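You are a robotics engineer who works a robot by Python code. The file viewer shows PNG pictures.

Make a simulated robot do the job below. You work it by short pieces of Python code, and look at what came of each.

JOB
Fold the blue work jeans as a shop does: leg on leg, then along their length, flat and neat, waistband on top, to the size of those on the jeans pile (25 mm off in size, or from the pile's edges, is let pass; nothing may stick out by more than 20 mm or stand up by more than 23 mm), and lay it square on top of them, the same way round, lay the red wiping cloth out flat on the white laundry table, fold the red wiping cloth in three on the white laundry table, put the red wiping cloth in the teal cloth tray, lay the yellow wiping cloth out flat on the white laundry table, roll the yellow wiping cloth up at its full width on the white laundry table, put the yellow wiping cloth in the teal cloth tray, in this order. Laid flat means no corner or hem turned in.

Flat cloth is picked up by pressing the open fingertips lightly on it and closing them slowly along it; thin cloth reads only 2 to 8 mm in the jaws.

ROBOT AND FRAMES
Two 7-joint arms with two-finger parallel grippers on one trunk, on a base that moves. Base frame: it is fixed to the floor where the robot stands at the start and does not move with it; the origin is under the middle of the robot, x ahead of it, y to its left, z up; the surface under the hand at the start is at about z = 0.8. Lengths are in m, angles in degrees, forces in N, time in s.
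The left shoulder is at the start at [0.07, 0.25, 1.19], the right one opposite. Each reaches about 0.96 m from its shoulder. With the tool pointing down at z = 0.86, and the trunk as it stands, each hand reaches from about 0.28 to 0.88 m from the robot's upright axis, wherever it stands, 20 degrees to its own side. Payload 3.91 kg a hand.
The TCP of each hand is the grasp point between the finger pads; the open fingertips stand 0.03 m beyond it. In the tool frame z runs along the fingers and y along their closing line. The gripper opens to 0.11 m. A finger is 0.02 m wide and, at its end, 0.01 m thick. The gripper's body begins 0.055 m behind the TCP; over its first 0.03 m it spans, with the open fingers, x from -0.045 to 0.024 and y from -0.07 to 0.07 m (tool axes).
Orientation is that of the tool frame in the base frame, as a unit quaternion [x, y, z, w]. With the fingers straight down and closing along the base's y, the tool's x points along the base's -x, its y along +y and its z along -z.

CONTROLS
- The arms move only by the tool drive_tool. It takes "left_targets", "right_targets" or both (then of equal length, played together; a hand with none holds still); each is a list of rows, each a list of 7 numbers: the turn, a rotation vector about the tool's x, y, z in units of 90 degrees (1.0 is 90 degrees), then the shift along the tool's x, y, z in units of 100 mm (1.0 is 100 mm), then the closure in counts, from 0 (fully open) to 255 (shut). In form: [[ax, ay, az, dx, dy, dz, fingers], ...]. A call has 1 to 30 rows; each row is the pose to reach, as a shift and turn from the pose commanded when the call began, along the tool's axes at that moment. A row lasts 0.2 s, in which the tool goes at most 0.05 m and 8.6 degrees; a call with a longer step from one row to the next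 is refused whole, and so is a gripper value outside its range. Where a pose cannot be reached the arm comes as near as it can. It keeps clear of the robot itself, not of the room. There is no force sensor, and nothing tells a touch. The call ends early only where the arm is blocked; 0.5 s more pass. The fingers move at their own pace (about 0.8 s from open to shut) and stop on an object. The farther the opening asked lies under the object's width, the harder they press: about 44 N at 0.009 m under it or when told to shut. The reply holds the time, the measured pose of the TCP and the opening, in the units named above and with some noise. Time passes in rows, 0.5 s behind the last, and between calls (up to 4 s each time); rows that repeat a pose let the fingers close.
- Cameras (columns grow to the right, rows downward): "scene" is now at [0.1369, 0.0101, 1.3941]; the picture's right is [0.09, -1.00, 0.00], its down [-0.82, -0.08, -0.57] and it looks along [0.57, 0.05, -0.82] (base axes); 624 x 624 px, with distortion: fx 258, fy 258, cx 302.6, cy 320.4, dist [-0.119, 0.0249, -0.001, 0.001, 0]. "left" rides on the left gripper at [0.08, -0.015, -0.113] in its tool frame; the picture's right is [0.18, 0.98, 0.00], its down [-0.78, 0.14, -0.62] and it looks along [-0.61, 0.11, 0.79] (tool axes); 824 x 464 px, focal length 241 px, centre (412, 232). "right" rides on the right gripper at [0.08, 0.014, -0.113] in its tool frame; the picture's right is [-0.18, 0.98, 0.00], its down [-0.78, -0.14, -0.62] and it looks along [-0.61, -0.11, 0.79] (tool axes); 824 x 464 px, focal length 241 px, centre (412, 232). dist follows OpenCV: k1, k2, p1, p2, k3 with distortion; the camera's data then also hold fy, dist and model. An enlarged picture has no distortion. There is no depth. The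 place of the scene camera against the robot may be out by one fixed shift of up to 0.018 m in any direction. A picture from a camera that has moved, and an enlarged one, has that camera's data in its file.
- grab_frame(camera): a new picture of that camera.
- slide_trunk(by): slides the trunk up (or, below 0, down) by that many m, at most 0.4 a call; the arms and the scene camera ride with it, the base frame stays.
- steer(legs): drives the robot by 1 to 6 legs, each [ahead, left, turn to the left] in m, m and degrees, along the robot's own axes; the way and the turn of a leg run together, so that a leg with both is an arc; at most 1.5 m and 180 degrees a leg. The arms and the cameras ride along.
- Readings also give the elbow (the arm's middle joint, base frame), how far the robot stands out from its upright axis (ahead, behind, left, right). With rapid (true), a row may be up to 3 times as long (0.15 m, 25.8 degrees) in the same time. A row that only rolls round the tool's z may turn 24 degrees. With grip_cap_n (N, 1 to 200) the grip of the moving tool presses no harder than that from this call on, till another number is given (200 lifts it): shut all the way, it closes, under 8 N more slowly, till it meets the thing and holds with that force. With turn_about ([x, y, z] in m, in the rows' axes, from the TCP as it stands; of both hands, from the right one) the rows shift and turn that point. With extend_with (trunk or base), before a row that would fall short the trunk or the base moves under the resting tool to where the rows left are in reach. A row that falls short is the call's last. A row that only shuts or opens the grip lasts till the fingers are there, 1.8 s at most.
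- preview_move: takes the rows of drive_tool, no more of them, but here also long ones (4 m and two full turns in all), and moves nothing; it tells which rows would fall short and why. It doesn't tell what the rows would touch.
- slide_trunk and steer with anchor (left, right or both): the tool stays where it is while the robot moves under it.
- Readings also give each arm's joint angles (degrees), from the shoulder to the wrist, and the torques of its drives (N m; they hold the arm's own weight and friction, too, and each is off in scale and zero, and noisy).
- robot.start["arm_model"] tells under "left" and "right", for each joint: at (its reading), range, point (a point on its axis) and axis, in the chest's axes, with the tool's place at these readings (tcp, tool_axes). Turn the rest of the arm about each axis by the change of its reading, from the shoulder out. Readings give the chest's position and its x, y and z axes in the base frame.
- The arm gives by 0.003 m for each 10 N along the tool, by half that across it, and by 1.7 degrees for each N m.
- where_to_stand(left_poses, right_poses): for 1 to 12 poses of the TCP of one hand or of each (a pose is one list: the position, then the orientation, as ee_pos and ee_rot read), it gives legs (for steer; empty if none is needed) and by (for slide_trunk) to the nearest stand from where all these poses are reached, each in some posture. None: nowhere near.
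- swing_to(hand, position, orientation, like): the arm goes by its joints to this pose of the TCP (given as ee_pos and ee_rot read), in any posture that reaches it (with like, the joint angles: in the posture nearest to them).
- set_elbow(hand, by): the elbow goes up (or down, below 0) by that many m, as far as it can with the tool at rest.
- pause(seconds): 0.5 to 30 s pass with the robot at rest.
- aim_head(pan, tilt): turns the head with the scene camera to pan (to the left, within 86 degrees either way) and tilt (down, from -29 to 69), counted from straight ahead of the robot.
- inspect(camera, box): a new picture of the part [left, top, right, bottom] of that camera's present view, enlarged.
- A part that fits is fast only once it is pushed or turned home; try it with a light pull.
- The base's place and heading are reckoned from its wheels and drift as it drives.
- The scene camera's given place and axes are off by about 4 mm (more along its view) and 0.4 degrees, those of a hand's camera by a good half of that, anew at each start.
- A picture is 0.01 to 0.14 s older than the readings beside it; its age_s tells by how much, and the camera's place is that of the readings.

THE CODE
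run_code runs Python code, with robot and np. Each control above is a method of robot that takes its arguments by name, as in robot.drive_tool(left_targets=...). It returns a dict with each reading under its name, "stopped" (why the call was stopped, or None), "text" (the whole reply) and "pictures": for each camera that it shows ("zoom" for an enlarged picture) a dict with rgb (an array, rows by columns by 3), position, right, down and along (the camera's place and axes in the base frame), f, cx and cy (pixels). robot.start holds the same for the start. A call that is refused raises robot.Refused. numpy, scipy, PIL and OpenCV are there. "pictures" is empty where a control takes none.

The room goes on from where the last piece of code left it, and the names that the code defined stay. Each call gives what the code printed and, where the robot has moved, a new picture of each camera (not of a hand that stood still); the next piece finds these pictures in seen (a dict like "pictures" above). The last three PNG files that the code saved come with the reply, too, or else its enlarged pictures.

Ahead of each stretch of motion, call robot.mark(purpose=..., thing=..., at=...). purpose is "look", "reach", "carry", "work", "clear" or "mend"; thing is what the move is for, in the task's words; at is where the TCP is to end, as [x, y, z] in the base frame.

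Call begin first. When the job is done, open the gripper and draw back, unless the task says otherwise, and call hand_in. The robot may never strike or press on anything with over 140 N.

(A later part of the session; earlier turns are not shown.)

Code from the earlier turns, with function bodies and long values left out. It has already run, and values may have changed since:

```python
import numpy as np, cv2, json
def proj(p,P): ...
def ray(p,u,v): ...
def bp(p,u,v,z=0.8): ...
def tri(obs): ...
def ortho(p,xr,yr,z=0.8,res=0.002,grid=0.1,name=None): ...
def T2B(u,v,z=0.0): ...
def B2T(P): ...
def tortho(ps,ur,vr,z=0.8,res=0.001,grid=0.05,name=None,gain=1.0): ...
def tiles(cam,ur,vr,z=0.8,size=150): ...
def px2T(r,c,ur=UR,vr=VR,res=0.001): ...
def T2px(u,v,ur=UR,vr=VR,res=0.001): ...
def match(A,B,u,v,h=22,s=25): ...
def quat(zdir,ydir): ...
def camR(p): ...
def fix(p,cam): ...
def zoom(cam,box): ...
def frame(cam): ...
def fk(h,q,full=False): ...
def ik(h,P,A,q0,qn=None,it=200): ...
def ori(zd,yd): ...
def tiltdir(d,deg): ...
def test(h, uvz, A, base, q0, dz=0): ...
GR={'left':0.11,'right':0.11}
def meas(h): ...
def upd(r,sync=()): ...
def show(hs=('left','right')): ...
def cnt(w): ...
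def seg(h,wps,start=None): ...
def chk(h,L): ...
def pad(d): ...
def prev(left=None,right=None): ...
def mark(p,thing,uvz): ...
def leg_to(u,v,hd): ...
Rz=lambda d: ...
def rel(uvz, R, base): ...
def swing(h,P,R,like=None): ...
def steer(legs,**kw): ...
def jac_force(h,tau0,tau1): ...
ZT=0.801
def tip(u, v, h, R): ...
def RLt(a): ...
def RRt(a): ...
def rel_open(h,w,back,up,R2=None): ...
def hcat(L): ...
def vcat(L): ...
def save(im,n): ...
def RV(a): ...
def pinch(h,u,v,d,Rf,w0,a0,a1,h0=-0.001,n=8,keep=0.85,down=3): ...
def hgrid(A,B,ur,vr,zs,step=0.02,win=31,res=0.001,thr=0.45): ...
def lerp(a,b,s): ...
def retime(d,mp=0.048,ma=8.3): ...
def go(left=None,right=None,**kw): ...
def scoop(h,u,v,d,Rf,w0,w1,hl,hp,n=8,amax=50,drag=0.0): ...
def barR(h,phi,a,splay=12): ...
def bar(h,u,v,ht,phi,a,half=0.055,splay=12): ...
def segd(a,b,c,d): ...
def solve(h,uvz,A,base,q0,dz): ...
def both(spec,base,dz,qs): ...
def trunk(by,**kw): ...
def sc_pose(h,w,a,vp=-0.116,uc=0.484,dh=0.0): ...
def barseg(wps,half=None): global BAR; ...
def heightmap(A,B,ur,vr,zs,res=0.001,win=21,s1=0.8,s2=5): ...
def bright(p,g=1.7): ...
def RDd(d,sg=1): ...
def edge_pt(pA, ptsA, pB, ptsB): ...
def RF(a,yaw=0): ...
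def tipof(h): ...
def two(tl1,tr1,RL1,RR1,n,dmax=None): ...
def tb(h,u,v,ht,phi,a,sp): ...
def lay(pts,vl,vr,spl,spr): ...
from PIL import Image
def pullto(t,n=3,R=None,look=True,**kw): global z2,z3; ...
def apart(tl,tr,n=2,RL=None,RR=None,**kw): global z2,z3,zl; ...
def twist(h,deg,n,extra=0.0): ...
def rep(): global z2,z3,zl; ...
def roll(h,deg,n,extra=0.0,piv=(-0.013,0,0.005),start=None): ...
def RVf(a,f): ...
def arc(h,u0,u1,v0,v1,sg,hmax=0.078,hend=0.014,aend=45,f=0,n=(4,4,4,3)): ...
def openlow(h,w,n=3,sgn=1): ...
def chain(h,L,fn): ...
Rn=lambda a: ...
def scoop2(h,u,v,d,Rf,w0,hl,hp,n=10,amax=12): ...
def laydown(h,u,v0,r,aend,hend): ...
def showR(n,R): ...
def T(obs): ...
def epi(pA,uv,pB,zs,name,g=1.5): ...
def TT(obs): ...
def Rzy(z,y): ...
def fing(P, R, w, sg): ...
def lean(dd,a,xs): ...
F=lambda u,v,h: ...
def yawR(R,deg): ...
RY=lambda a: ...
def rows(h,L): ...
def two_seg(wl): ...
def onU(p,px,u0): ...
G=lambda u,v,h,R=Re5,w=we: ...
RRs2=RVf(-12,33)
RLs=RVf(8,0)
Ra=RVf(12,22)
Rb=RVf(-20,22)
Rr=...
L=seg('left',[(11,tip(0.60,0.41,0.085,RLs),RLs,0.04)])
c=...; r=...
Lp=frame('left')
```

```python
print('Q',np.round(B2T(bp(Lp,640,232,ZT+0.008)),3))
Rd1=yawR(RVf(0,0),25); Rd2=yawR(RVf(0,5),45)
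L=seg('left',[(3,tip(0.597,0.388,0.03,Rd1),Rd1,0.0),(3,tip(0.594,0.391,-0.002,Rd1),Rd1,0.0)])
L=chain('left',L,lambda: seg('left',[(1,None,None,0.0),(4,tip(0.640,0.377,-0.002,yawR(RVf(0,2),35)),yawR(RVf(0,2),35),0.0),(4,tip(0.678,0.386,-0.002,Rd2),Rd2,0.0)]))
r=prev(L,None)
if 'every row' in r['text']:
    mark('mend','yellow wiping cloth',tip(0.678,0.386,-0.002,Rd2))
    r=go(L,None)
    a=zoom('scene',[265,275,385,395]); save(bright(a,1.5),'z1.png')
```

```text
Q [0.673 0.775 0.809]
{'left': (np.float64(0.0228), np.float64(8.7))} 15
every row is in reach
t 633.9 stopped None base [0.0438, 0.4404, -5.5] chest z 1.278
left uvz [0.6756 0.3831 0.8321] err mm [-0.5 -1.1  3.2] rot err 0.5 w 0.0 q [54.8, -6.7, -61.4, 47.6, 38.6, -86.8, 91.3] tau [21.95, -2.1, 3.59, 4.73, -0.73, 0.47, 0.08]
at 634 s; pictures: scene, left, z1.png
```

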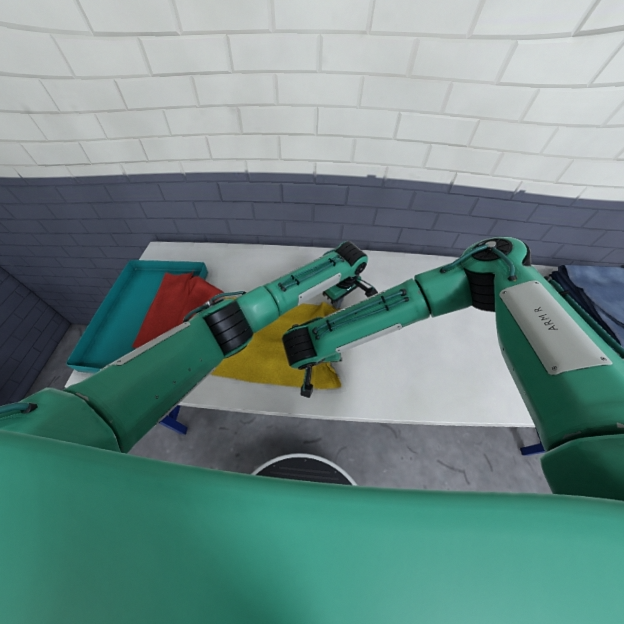

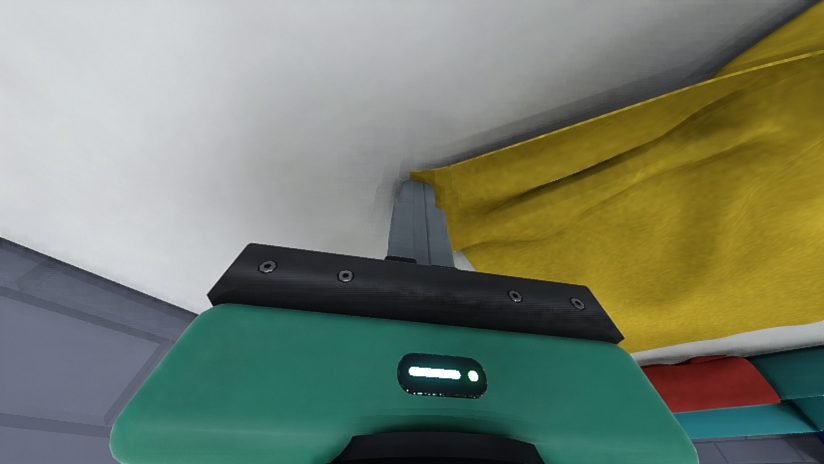

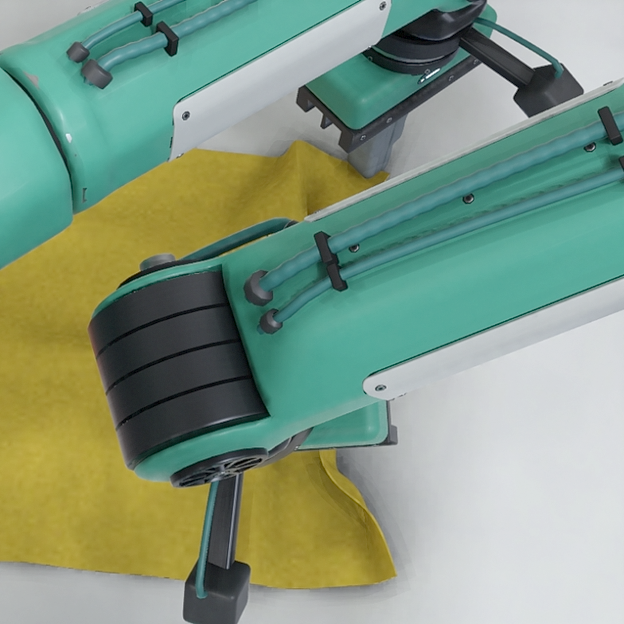

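```python
Rb2=RVf(-38,24)
RLh=RVf(12,0)
L=seg('left',[(3,tip(0.675,0.362,-0.002,Rd2),Rd2,0.0),(2,tip(0.675,0.36,0.03,Rd2),Rd2,0.01),(6,tip(0.60,0.395,0.07,RLh),RLh,0.05)])
Rr=seg('right',[(3,tip(0.482,0.402,0.022,Rb2),Rb2,0.0),(8,None,None,0.0)])
r=prev(L,Rr)
if 'every row' in r['text']:
    mark('reach','yellow wiping cloth',tip(0.60,0.395,0.07,RLh))
    r=go(L,Rr)
    a=zoom('scene',[265,275,385,395]); save(bright(a,1.5),'z1.png')
    c=zoom('left',[290,0,530,230]); save(bright(c,1.5),'z2.png')
```

```text
{'left': (np.float64(0.0222), np.float64(7.7)), 'right': (np.float64(0.0039), np.float64(6.0))} 11
every row is in reach
t 637.4 stopped None base [0.0438, 0.4404, -5.5] chest z 1.2778
left uvz [0.6004 0.389  0.9003] err mm [ 0.4  0.3 -0. ] rot err 0.2 w 0.0503 q [58.2, -0.9, -70.6, 68.7, 47.2, -105.0, 61.2] tau [25.05, -4.44, 7.07, 5.2, -0.27, -0.12, 0.09]
right uvz [0.4679 0.4194 0.846 ] err mm [-1.8  0.5  1.4] rot err 0.3 w 0.0019 q [79.3, -2.4, -126.0, 95.9, 59.7, -98.6, 101.6] tau [21.63, -0.75, 7.43, 0.2, -0.4, -0.81, -0.15]
at 637 s; pictures: scene, right, left, z1.png, z2.png
```

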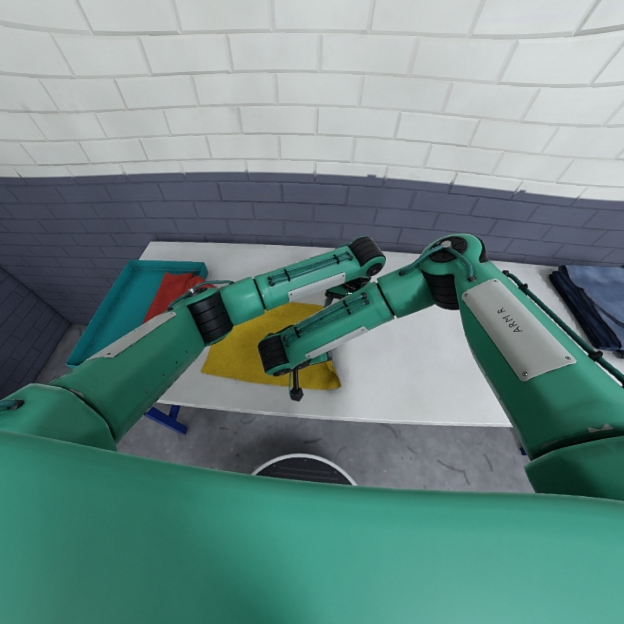

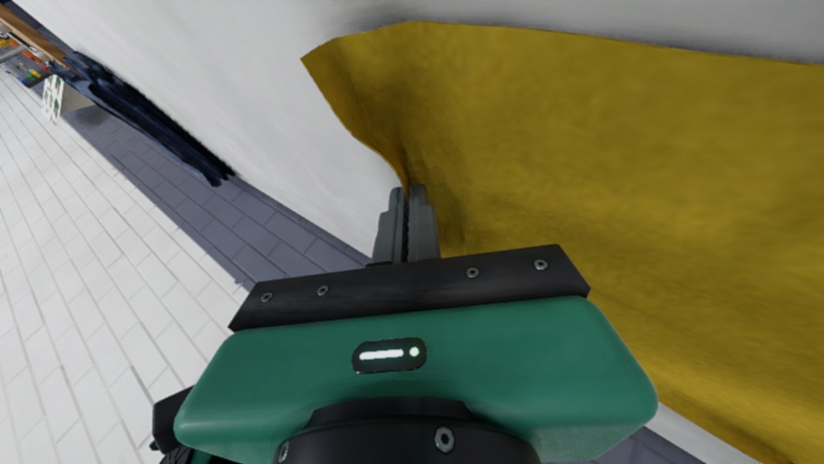

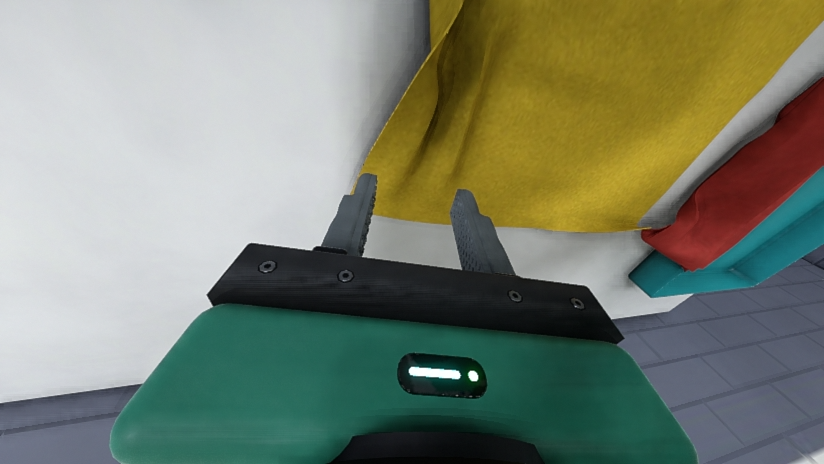

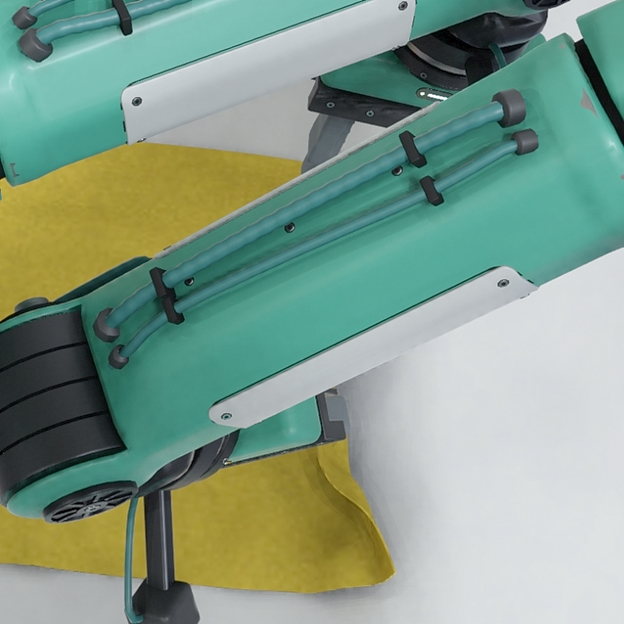

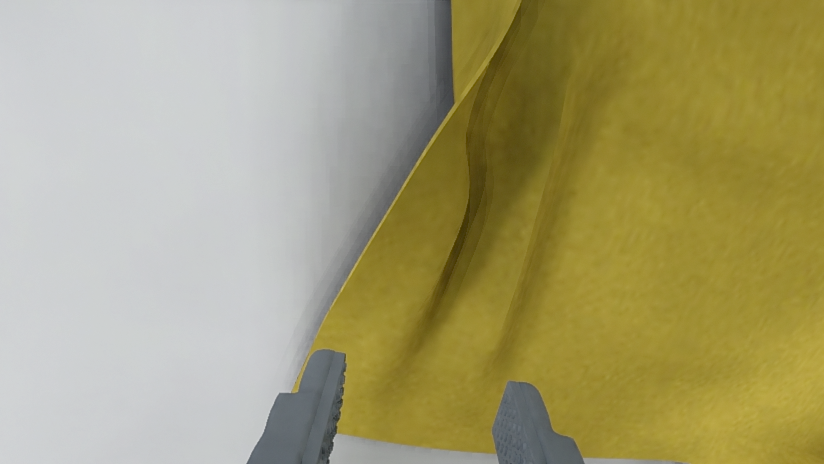

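```python
for p in [(521,0),(495,55),(455,105),(420,160),(385,215),(350,275),(320,330),(298,385)]:
    print(p,[np.round(B2T(bp(c,p[0],p[1],ZT+hh))[:2],3) for hh in (0.002,0.015,0.03)])
print('fold')
for p in [(452,0),(454,100),(468,140),(468,200),(440,280),(410,350)]:
    print(p,[np.round(B2T(bp(c,p[0],p[1],ZT+hh))[:2],3) for hh in (0.002,0.015,0.03)])
print(np.round(B2T(np.array(c['position'])),3))
```

```text
(521, 0) [array([0.493, 0.428]), array([0.494, 0.423]), array([0.496, 0.418])]
(495, 55) [array([0.507, 0.423]), array([0.508, 0.419]), array([0.509, 0.414])]
(455, 105) [array([0.523, 0.412]), array([0.523, 0.409]), array([0.523, 0.404])]
(420, 160) [array([0.541, 0.403]), array([0.54, 0.4 ]), array([0.539, 0.396])]
(385, 215) [array([0.562, 0.392]), array([0.559, 0.39 ]), array([0.556, 0.387])]
(350, 275) [array([0.586, 0.381]), array([0.582, 0.379]), array([0.577, 0.377])]
(320, 330) [array([0.611, 0.37 ]), array([0.605, 0.369]), array([0.599, 0.368])]
(298, 385) [array([0.639, 0.361]), array([0.632, 0.361]), array([0.623, 0.36 ])]
fold
(452, 0) [array([0.497, 0.405]), array([0.499, 0.402]), array([0.5  , 0.398])]
(454, 100) [array([0.522, 0.412]), array([0.522, 0.408]), array([0.522, 0.404])]
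(468, 140) [array([0.532, 0.42 ]), array([0.532, 0.415]), array([0.531, 0.411])]
(468, 200) [array([0.552, 0.425]), array([0.55, 0.42]), array([0.548, 0.415])]
(440, 280) [array([0.584, 0.42 ]), array([0.58 , 0.416]), array([0.575, 0.411])]
(410, 350) [array([0.617, 0.412]), array([0.611, 0.409]), array([0.604, 0.404])]
[0.521 0.352 1.01 ]
at 637 s; pictures: none, as the robot has not moved
```

```python
yw=-12; dP=(np.sin(np.radians(-yw)),np.cos(np.radians(yw)))
RP=lambda a: yawR(RV(a),yw)
e0=np.array([0.628,0.362]); w0=0.046
mid=e0+np.array(dP)*(w0/2-0.001)
L=seg('left',[(3,tip(mid[0],mid[1],0.028,RP(3)),RP(3),w0)])
L=chain('left',L,lambda: pinch('left',mid[0],mid[1],dP,RP,w0,3,0,h0=-0.0025,n=10,keep=0.9,down=2))
r=prev(L,None)
if 'every row' in r['text']:
    mark('reach','yellow wiping cloth',tip(mid[0],mid[1],0.0,RP(0)))
    r=go(L,None)
    c=zoom('left',[320,60,520,240]); save(bright(c,1.5),'z2.png')
```

```text
{'left': (np.float64(0.0176), np.float64(5.0))} 16
every row is in reach
t 640.7 stopped None base [0.0438, 0.4404, -5.5] chest z 1.2777
left uvz [0.6363 0.3996 0.8326] err mm [-0.  -1.5  4.1] rot err 0.3 w 0.002 q [54.5, 1.2, -68.3, 60.1, 49.6, -87.6, 40.3] tau [21.89, -2.24, 4.36, 3.89, -0.5, -0.16, 0.01]
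at 641 s; pictures: scene, left, z2.png
```

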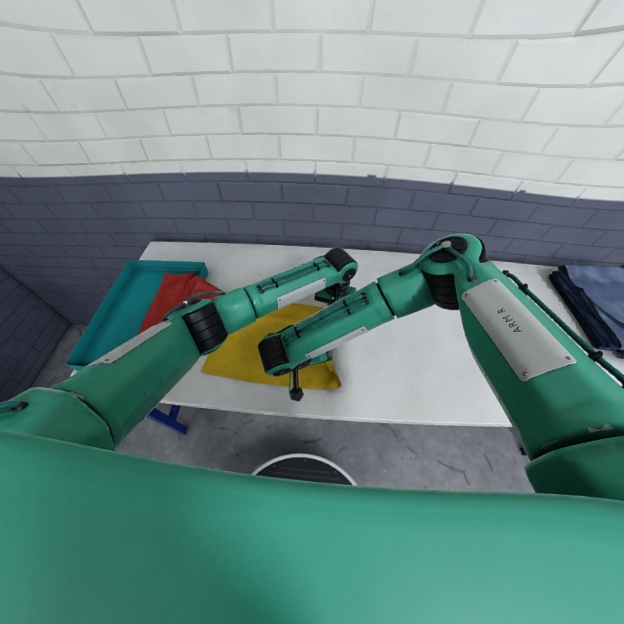

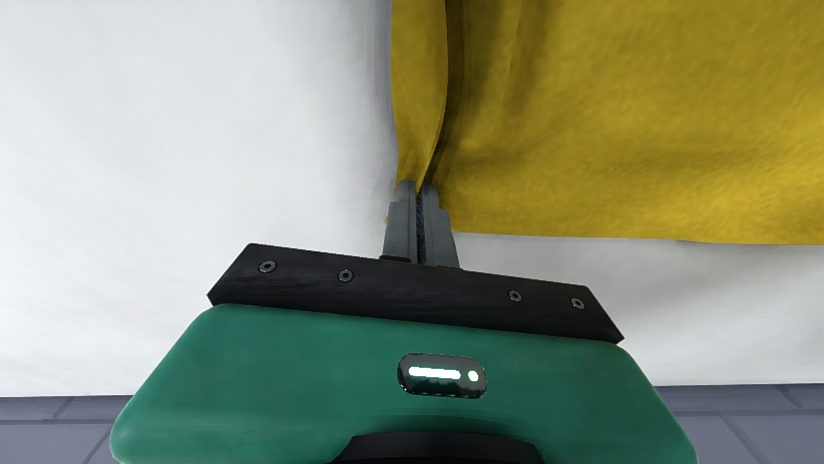

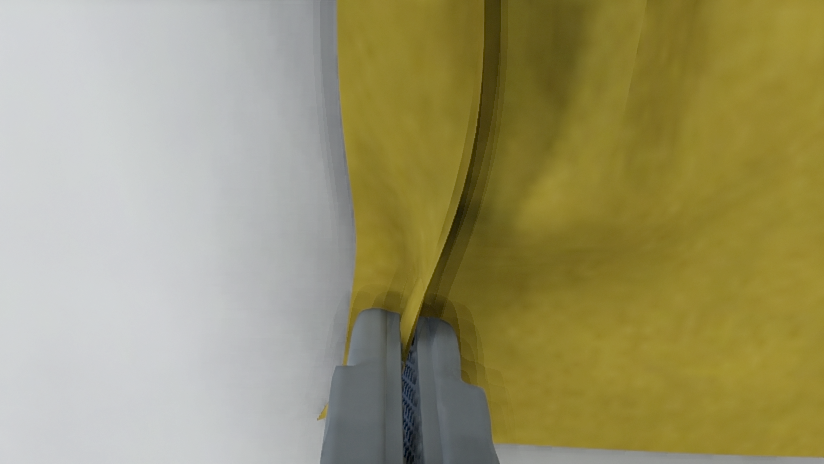

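```python
Rr=seg('right',[(4,tip(0.483,0.425,0.062,RVf(-42,24)),RVf(-42,24),0.0),(3,tip(0.484,0.462,0.052,RVf(-48,24)),RVf(-48,24),0.0),(3,tip(0.484,0.478,0.028,RVf(-50,24)),RVf(-50,24),0.0)])
L=seg('left',[(4,tip(0.637,0.410,0.032,yawR(RV(-22),-6)),yawR(RV(-22),-6),0.0),(3,tip(0.636,0.432,0.028,RV(-42)),RV(-42),0.0),(3,tip(0.636,0.446,0.015,RV(-50)),RV(-50),0.0)])
r=prev(L,Rr)
```

```text
{'left': (np.float64(0.0136), np.float64(7.0)), 'right': (np.float64(0.0163), np.float64(2.0))} 10
every row is in reach
at 641 s; pictures: scene
```

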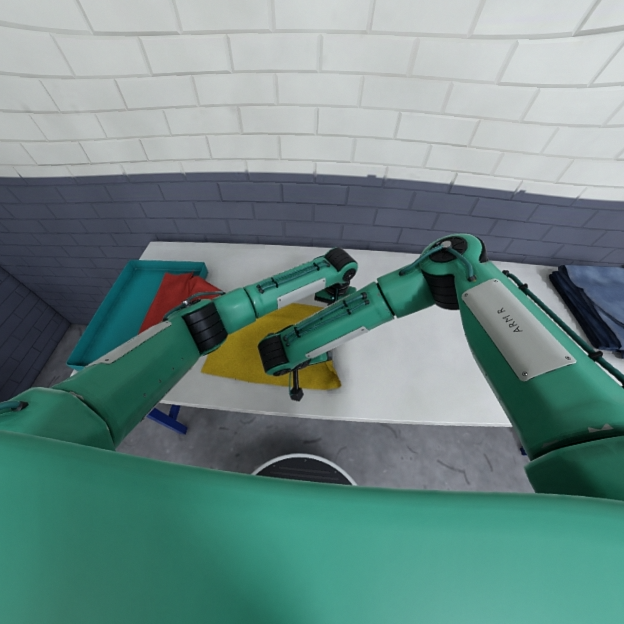

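```python
Rr=seg('right',[(4,tip(0.490,0.425,0.062,RVf(-42,24)),RVf(-42,24),0.0),(3,tip(0.492,0.462,0.052,RVf(-48,24)),RVf(-48,24),0.0),(3,tip(0.492,0.478,0.028,RVf(-50,24)),RVf(-50,24),0.0)])
r=prev(L,Rr)
if 'every row' in r['text']:
    mark('work','yellow wiping cloth',tip(0.492,0.478,0.028,RVf(-50,24)))
    r=go(L,Rr)
    a=zoom('scene',[255,285,365,395]); save(bright(a,1.5),'z1.png')
    c=zoom('left',[300,0,540,240]); save(bright(c,1.5),'z2.png')
    b=zoom('right',[280,0,540,240]); save(bright(b,1.5),'z3.png')
```

```text
{'left': (np.float64(0.0136), np.float64(7.0)), 'right': (np.float64(0.0165), np.float64(2.0))} 10
every row is in reach
t 643.7 stopped None base [0.0438, 0.4404, -5.5] chest z 1.2794
left uvz [0.6372 0.469  0.835 ] err mm [ 1.2 -0.  -0.3] rot err 0.3 w 0.002 q [36.0, 15.9, -41.8, 70.2, 79.1, -67.4, 20.9] tau [21.29, 1.22, 5.11, 8.23, 0.38, 0.53, 0.07]
right uvz [0.4793 0.5012 0.8474] err mm [-0.5  2.2  0.8] rot err 0.2 w 0.0019 q [75.1, -17.4, -126.7, 75.0, 65.4, -107.2, 91.2] tau [21.5, -2.21, 6.88, -1.36, -0.43, -0.96, -0.16]
at 644 s; pictures: scene, right, left, z1.png, z2.png, z3.png
```

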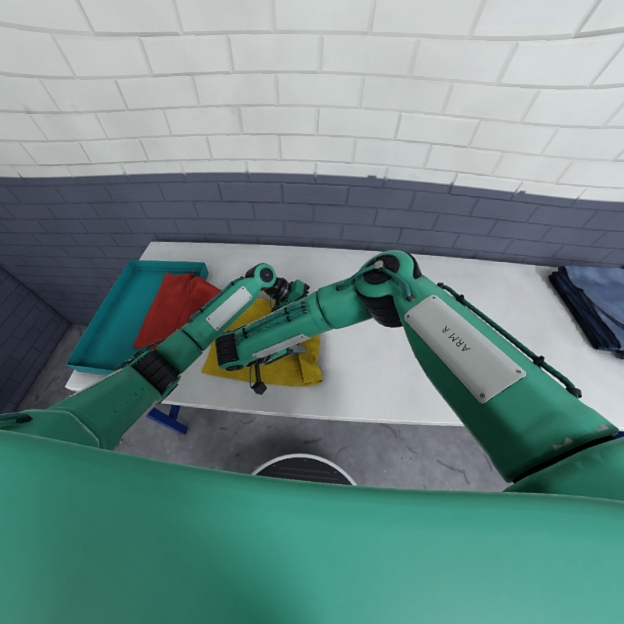

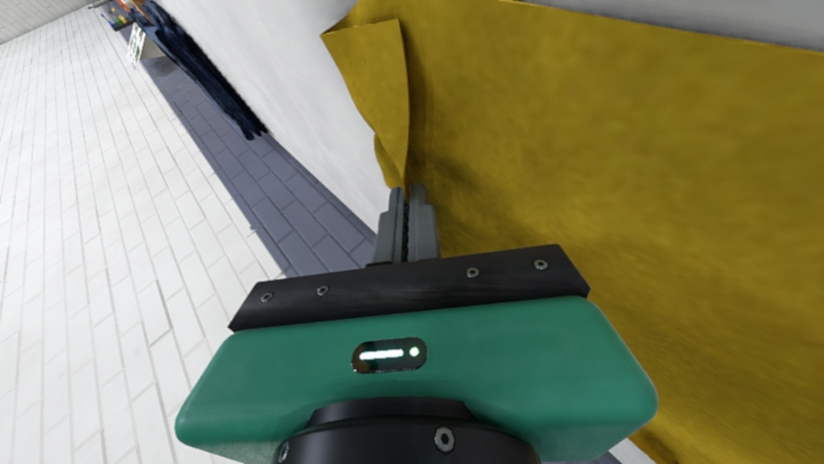

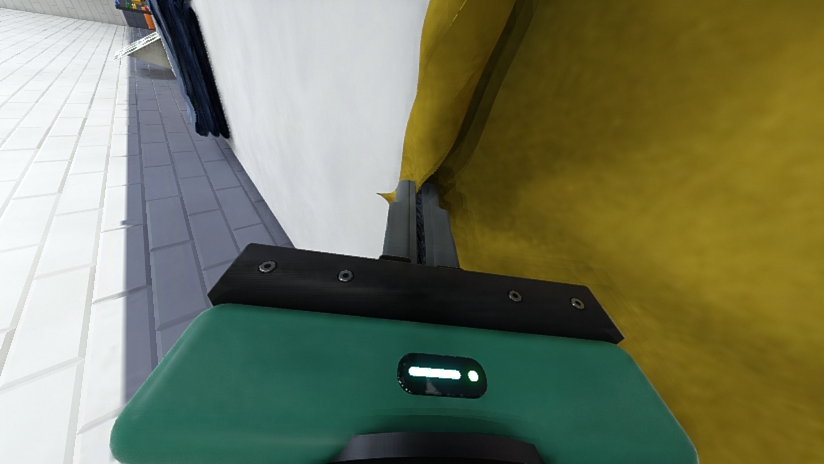

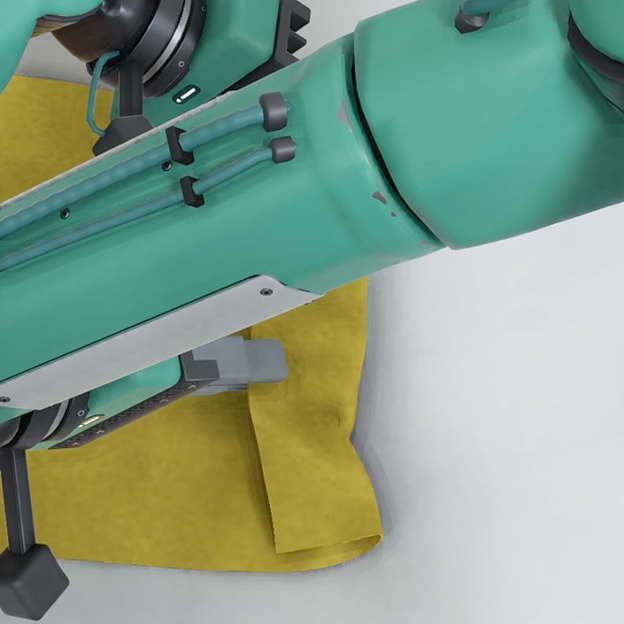

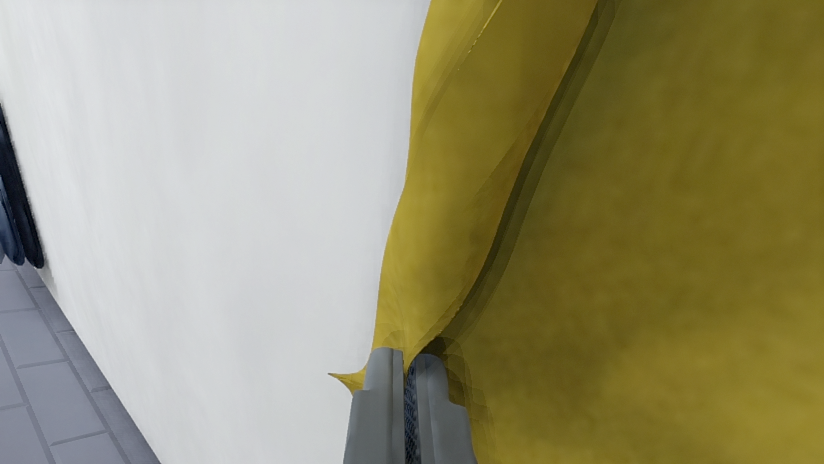

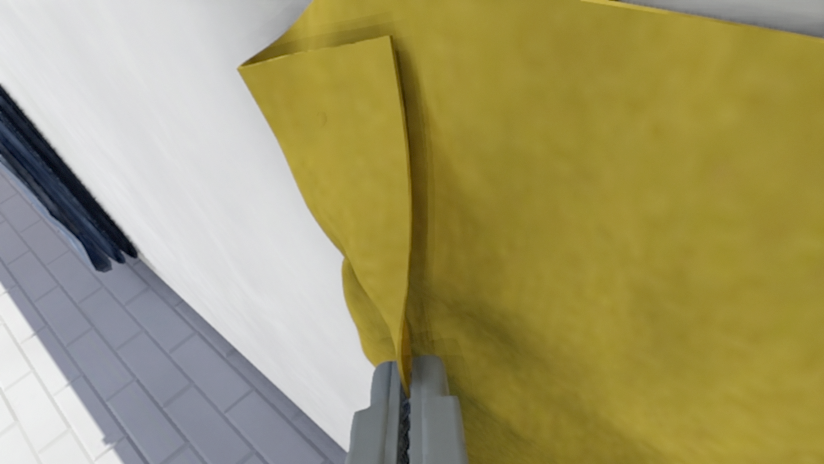

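```python
L=openlow('left',0.06,3)
L=L+[L[-1]]
r=prev(L,None)
if 'every row' in r['text']:
    mark('work','yellow wiping cloth',B2T(L[-1][0]))
    r=go(L,None)
    c=zoom('left',[300,0,540,240]); save(bright(c,1.5),'z2.png')
    a=zoom('scene',[255,270,365,380]); save(bright(a,1.5),'z1.png')
```

```text
{'left': (np.float64(0.0097), np.float64(0.0))} 4
every row is in reach
t 644.8 stopped None base [0.0438, 0.4404, -5.5] chest z 1.2794
left uvz [0.6372 0.4501 0.8581] err mm [ 1.2 -0.3  0.6] rot err 0.1 w 0.0602 q [37.2, 15.0, -42.2, 72.1, 78.1, -68.1, 24.6] tau [21.96, 1.31, 5.46, 7.95, 0.41, 0.42, 0.12]
at 645 s; pictures: scene, left, z2.png, z1.png
```

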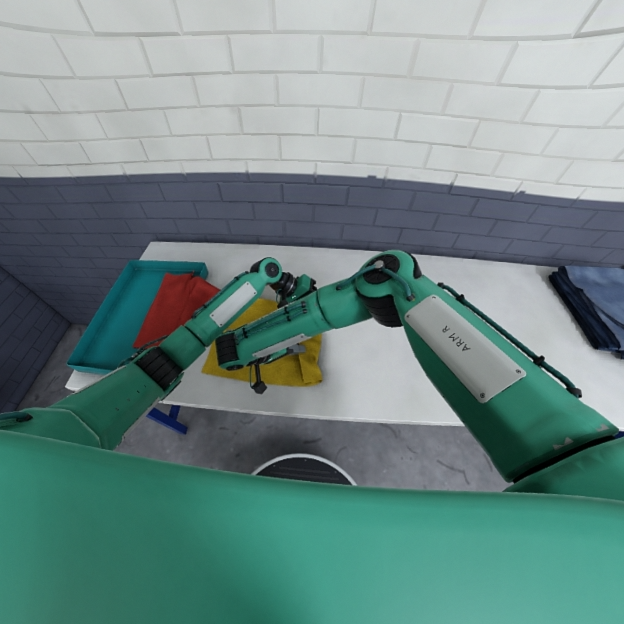

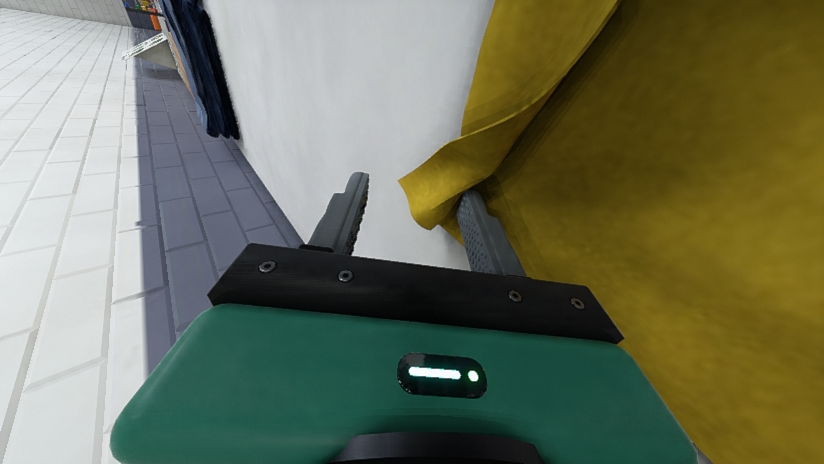

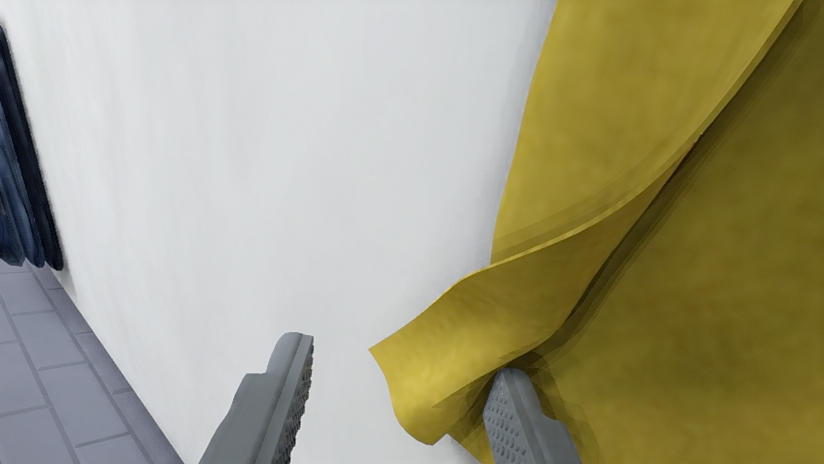

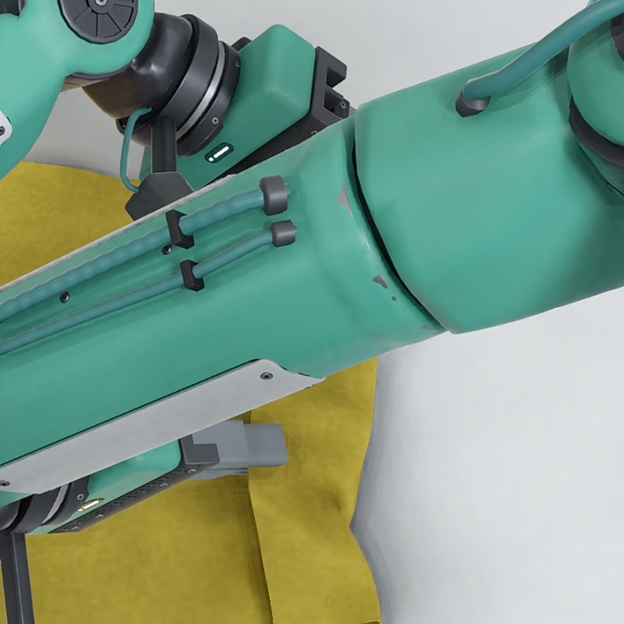

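```python
print(np.round(B2T(np.array(c['position'])),3))
for px in [(600,220),(540,247),(480,270),(455,288),(415,320),(370,350),(395,415),(430,445),(450,435),(560,325),(505,365),(300,335),(505,370)]:
    print(px,[ (u0,)+tuple(onU(c,px,u0)) for u0 in (0.58,0.60,0.626,0.65,0.675)])
```

```text
[0.557 0.527 0.942]
(600, 220) [(0.58, np.float64(0.4454), np.float64(-0.0235)), (0.6, np.float64(0.3736), np.float64(-0.1679)), (0.626, np.float64(0.2802), np.float64(-0.3555)), (0.65, np.float64(0.194), np.float64(-0.5288)), (0.675, np.float64(0.1042), np.float64(-0.7093))]
(540, 247) [(0.58, np.float64(0.466), np.float64(0.0403)), (0.6, np.float64(0.4122), np.float64(-0.0479)), (0.626, np.float64(0.3423), np.float64(-0.1627)), (0.65, np.float64(0.2778), np.float64(-0.2686)), (0.675, np.float64(0.2106), np.float64(-0.379))]
(480, 270) [(0.58, np.float64(0.475), np.float64(0.0717)), (0.6, np.float64(0.4293), np.float64(0.011)), (0.626, np.float64(0.3697), np.float64(-0.0678)), (0.65, np.float64(0.3148), np.float64(-0.1406)), (0.675, np.float64(0.2576), np.float64(-0.2165))]
(455, 288) [(0.58, np.float64(0.4807), np.float64(0.0841)), (0.6, np.float64(0.4398), np.float64(0.0342)), (0.626, np.float64(0.3867), np.float64(-0.0305)), (0.65, np.float64(0.3377), np.float64(-0.0903)), (0.675, np.float64(0.2867), np.float64(-0.1526))]
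(415, 320) [(0.58, np.float64(0.488), np.float64(0.0992)), (0.6, np.float64(0.4536), np.float64(0.0626)), (0.626, np.float64(0.4089), np.float64(0.0152)), (0.65, np.float64(0.3676), np.float64(-0.0287)), (0.675, np.float64(0.3246), np.float64(-0.0744))]
(370, 350) [(0.58, np.float64(0.4925), np.float64(0.11)), (0.6, np.float64(0.4621), np.float64(0.0829)), (0.626, np.float64(0.4226), np.float64(0.0477)), (0.65, np.float64(0.3861), np.float64(0.0153)), (0.675, np.float64(0.3481), np.float64(-0.0185))]
(395, 415) [(0.58, np.float64(0.5034), np.float64(0.1155)), (0.6, np.float64(0.4825), np.float64(0.0933)), (0.626, np.float64(0.4554), np.float64(0.0644)), (0.65, np.float64(0.4304), np.float64(0.0378)), (0.675, np.float64(0.4043), np.float64(0.0101))]
(430, 445) [(0.58, np.float64(0.5081), np.float64(0.1156)), (0.6, np.float64(0.4914), np.float64(0.0935)), (0.626, np.float64(0.4697), np.float64(0.0648)), (0.65, np.float64(0.4497), np.float64(0.0383)), (0.675, np.float64(0.4288), np.float64(0.0106))]
(450, 435) [(0.58, np.float64(0.5079), np.float64(0.113)), (0.6, np.float64(0.491), np.float64(0.0885)), (0.626, np.float64(0.4691), np.float64(0.0568)), (0.65, np.float64(0.4488), np.float64(0.0275)), (0.675, np.float64(0.4277), np.float64(-0.003))]
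(560, 325) [(0.58, np.float64(0.4963), np.float64(0.0778)), (0.6, np.float64(0.4692), np.float64(0.0225)), (0.626, np.float64(0.434), np.float64(-0.0494)), (0.65, np.float64(0.4015), np.float64(-0.1157)), (0.675, np.float64(0.3676), np.float64(-0.1849))]
(505, 365) [(0.58, np.float64(0.5012), np.float64(0.0969)), (0.6, np.float64(0.4784), np.float64(0.0583)), (0.626, np.float64(0.4488), np.float64(0.0082)), (0.65, np.float64(0.4215), np.float64(-0.0381)), (0.675, np.float64(0.393), np.float64(-0.0862))]
(300, 335) [(0.58, np.float64(0.487), np.float64(0.1153)), (0.6, np.float64(0.4517), np.float64(0.0929)), (0.626, np.float64(0.4058), np.float64(0.0638)), (0.65, np.float64(0.3634), np.float64(0.0369)), (0.675, np.float64(0.3193), np.float64(0.009))]
(505, 370) [(0.58, np.float64(0.502), np.float64(0.0979)), (0.6, np.float64(0.48), np.float64(0.0602)), (0.626, np.float64(0.4513), np.float64(0.0112)), (0.65, np.float64(0.4248), np.float64(-0.034)), (0.675, np.float64(0.3972), np.float64(-0.081))]
at 645 s; pictures: none, as the robot has not moved
```

```python
Rpl=RVf(4,0)
L=seg('left',[(3,tip(0.640,0.462,0.058,RV(-44)),RV(-44),0.05),(3,tip(0.625,0.445,0.085,RV(-20)),RV(-20),0.02),(3,tip(0.585,0.422,0.065,Rpl),Rpl,0.0),(2,tip(0.572,0.428,0.022,Rpl),Rpl,0.0)])
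r=prev(L,None)
L2=chain('left',L,lambda: seg('left',[(2,tip(0.583,0.458,0.017,Rpl),Rpl,0.0),(2,tip(0.615,0.473,0.014,Rpl),Rpl,0.0),(3,tip(0.665,0.478,0.012,Rpl),Rpl,0.0),(2,tip(0.69,0.478,0.035,Rpl),Rpl,0.0)]))
r=prev(L2,None)
```

```text
{'left': (np.float64(0.027), np.float64(8.0))} 11
every row is in reach
{'left': (np.float64(0.027), np.float64(8.0))} 20
every row is in reach
at 645 s; pictures: scene
```

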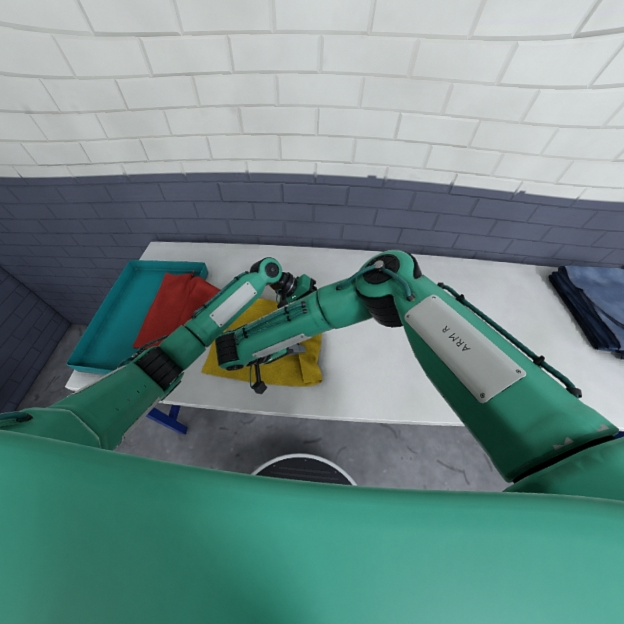

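```python
mark('work','yellow wiping cloth',tip(0.585,0.422,0.065,Rpl))
r=go(L[:9],None)
c2=zoom('left',[300,0,540,240]); save(bright(c2,1.5),'z2.png')
```

```text
t 647.1 stopped None base [0.0438, 0.4404, -5.5] chest z 1.279
left uvz [0.5844 0.4182 0.8976] err mm [-0.6 -1.7  1.7] rot err 0.2 w 0.0002 q [54.6, 7.0, -68.0, 79.4, 49.9, -101.0, 62.2] tau [24.55, -2.51, 7.63, 5.07, -0.14, -0.05, 0.04]
at 647 s; pictures: scene, left, z2.png
```

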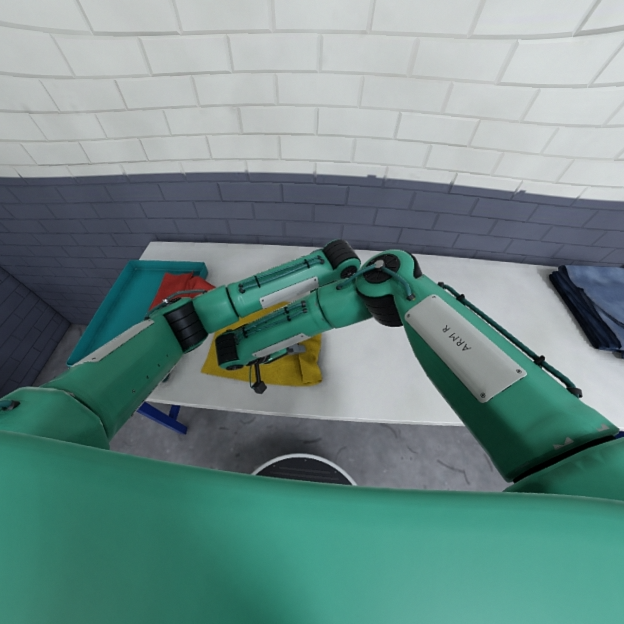

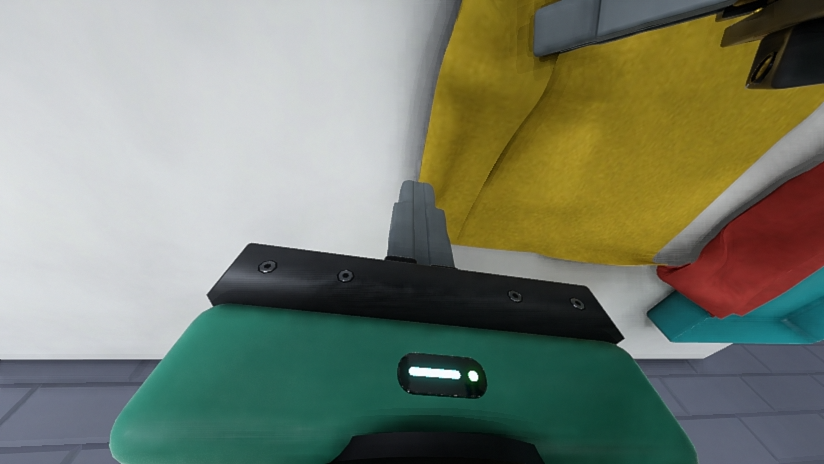

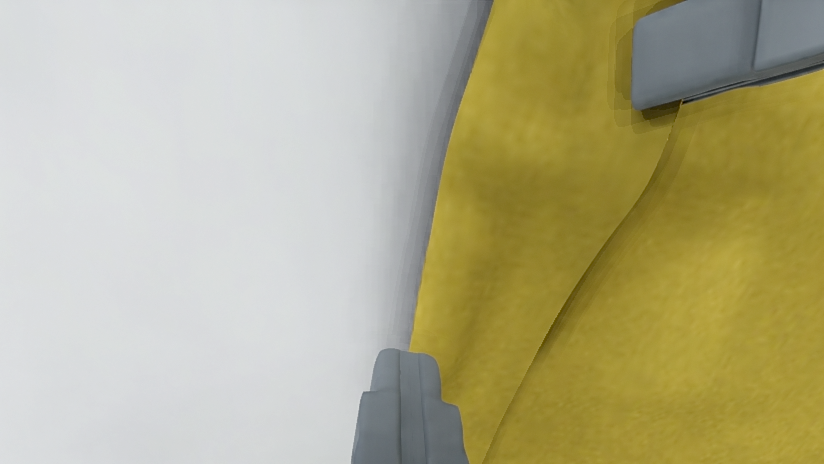

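```python
Lp=frame('left'); save(tortho([Lp],(0.42,0.74),(0.35,0.85),ZT+0.008,0.0006,0.025,None,1.4),'o2.png')
im=tiles('scene',(0.33,0.6),(0.35,0.85),ZT,70)
save(tortho(im,(0.33,0.6),(0.35,0.85),ZT+0.008,0.0006,0.025,None,1.4),'o.png')
```

```text
at 647 s; pictures: o2.png, o.png
```

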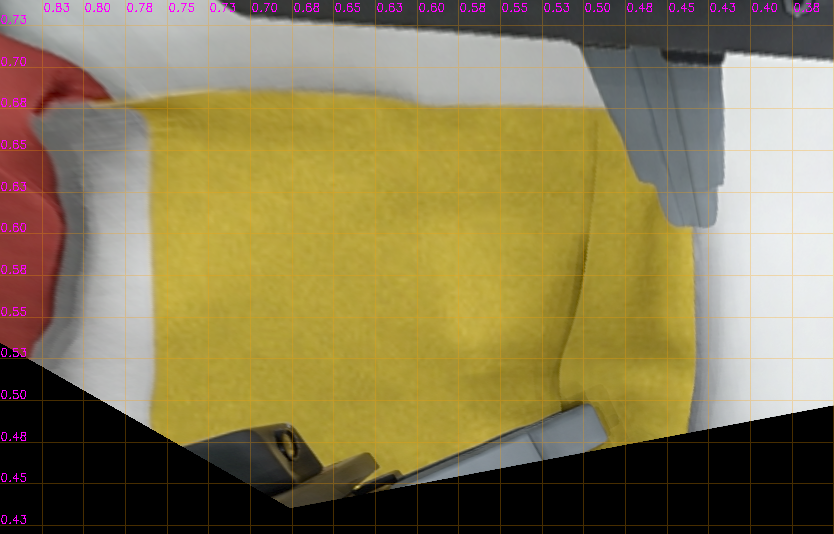

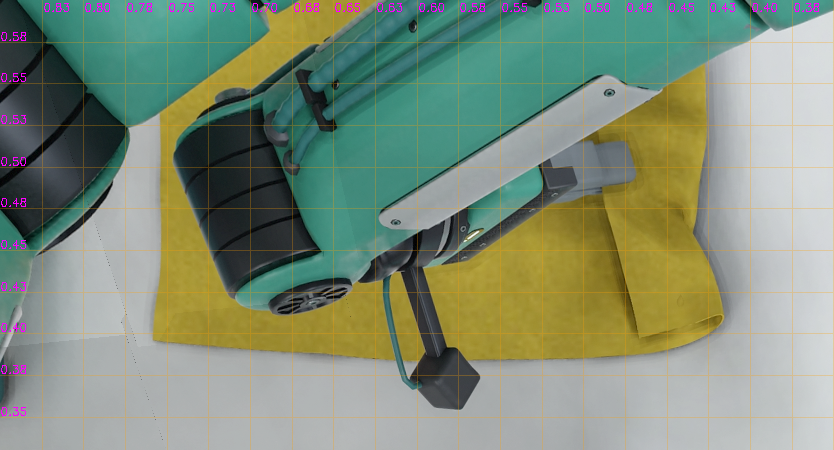

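```python
Rr=seg('right',[(3,tip(0.490,0.462,0.018,RVf(-48,24)),RVf(-48,24),0.0)])
Rr=chain('right',Rr,lambda: openlow('right',0.02,2))
Rr=chain('right',Rr,lambda: seg('right',[(3,tip(0.485,0.488,0.04,RVf(-38,22)),RVf(-38,22),0.03),(5,tip(0.45,0.42,0.08,RVf(-5,12)),RVf(-5,12),0.05)]))
L=seg('left',[(5,tip(0.625,0.41,0.08,Rpl),Rpl,0.05),(8,None,None,0.05)])
r=prev(L,Rr)
if 'every row' in r['text']:
    mark('clear','yellow wiping cloth',tip(0.45,0.42,0.08,RVf(-5,12)))
    r=go(L,Rr)
    r=steer([leg_to(0.0,0.51,0)])
    Lp=frame('left'); Rp=frame('right')
    save(hcat([tortho([Lp],(0.36,0.74),(0.36,0.6),ZT+0.008,0.0006,0.025,None,1.4),tortho([Rp],(0.36,0.74),(0.36,0.6),ZT+0.008,0.0006,0.025,None,1.4)]),'o2.png')
```

```text
{'left': (np.float64(0.0125), np.float64(0.0)), 'right': (np.float64(0.0327), np.float64(6.9))} 13
every row is in reach
t 650.3 stopped None base [0.0438, 0.4404, -5.5] chest z 1.279
left uvz [0.6253 0.4071 0.9116] err mm [ 0.3 -0.8  0.7] rot err 0.1 w 0.0498 q [58.7, 3.3, -67.6, 70.0, 51.3, -99.3, 57.9] tau [25.6, -2.91, 7.16, 5.07, -0.2, 0.08, 0.07]
right uvz [0.4444 0.4238 0.9114] err mm [0.6 1.3 1.2] rot err 0.4 w 0.0498 q [81.5, 17.9, -110.6, 114.8, 61.0, -80.0, 103.2] tau [20.68, 0.72, 7.76, 0.77, -0.32, -0.47, -0.12]
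t 651.8 stopped None base [0.0546, 0.506, -6.2] chest z 1.2771
left uvz [0.627  0.47   0.9117] err mm [0. 0. 0.] rot err 0.0 w 0.0498 q [58.7, 3.3, -67.6, 70.0, 51.3, -99.3, 57.9] tau [25.01, -3.59, 7.44, 5.92, -0.2, 0.13, 0.04]
right uvz [0.4472 0.4863 0.9123] err mm [0. 0. 0.] rot err 0.0 w 0.0498 q [81.5, 17.8, -110.6, 114.8, 61.1, -80.1, 103.2] tau [21.21, 0.69, 8.45, 0.83, -0.25, -0.52, -0.1]
at 652 s; pictures: scene, right, left, o2.png
```

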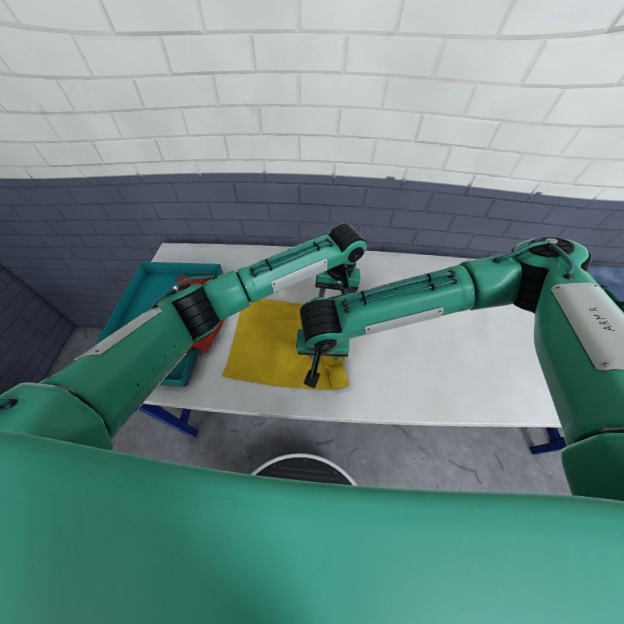

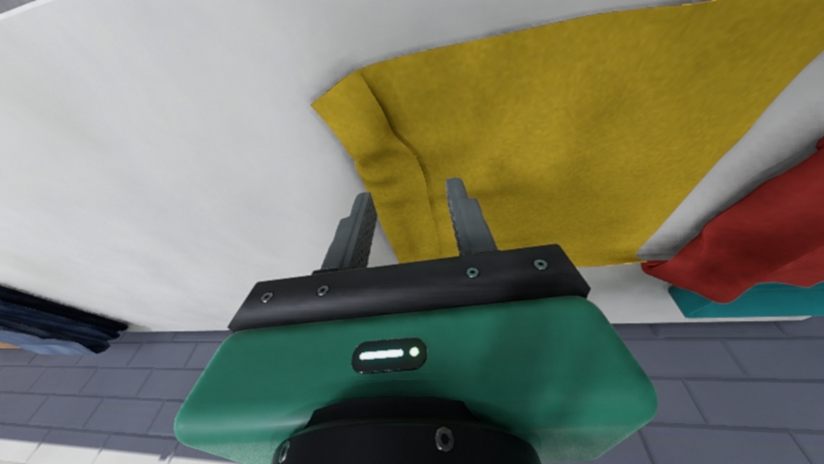

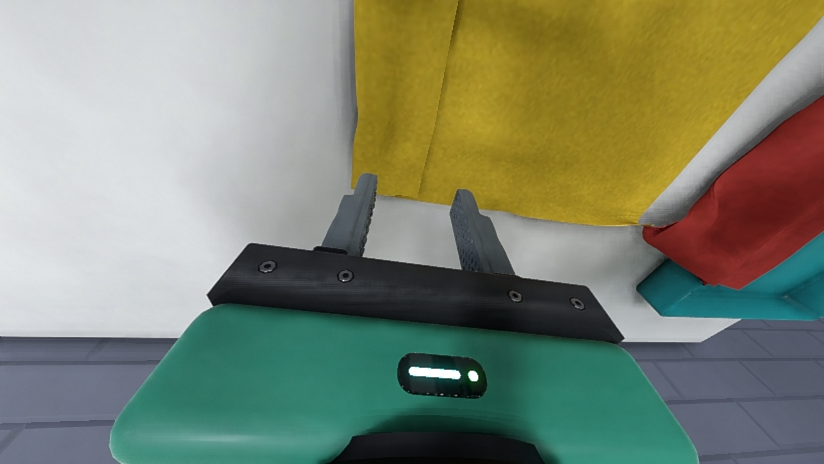

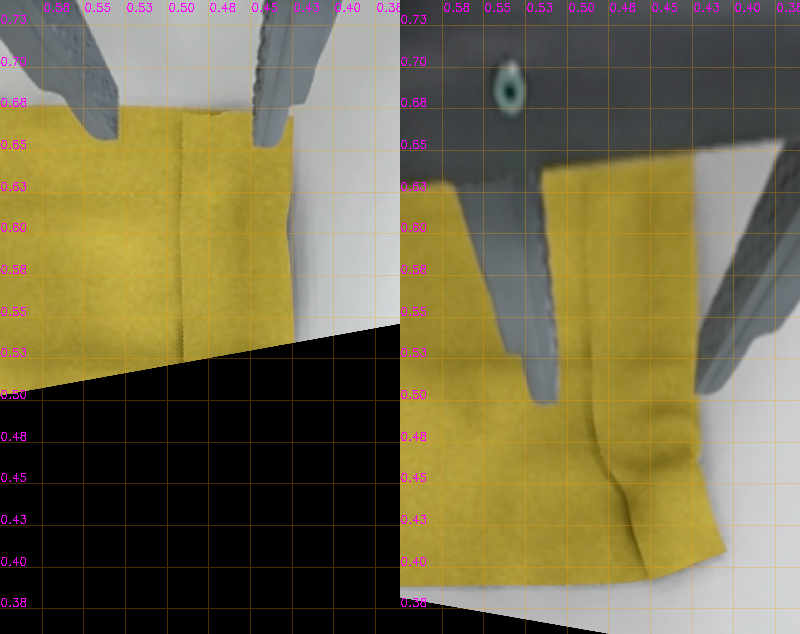

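```python
print(tipof('left'),tipof('right'),GR)
fs=frame('scene');fl=frame('left');fr=frame('right')
ps=tiles('scene',(0.33,0.82),(0.33,0.95))
tortho(ps,(0.33,0.82),(0.33,1.0),0.805,0.0007,0.05,'a.png')
Image.fromarray(np.vstack([fl['rgb'],fr['rgb']])).save('b.png')
Image.fromarray(fs['rgb']).resize((936,936)).save('c.png')
```

```text
[0.62696927 0.47218413 0.88177797] [0.45343184 0.48374962 0.88306311] {'left': np.float64(0.05), 'right': np.float64(0.05)}
at 652 s; pictures: a.png, b.png, c.png
```

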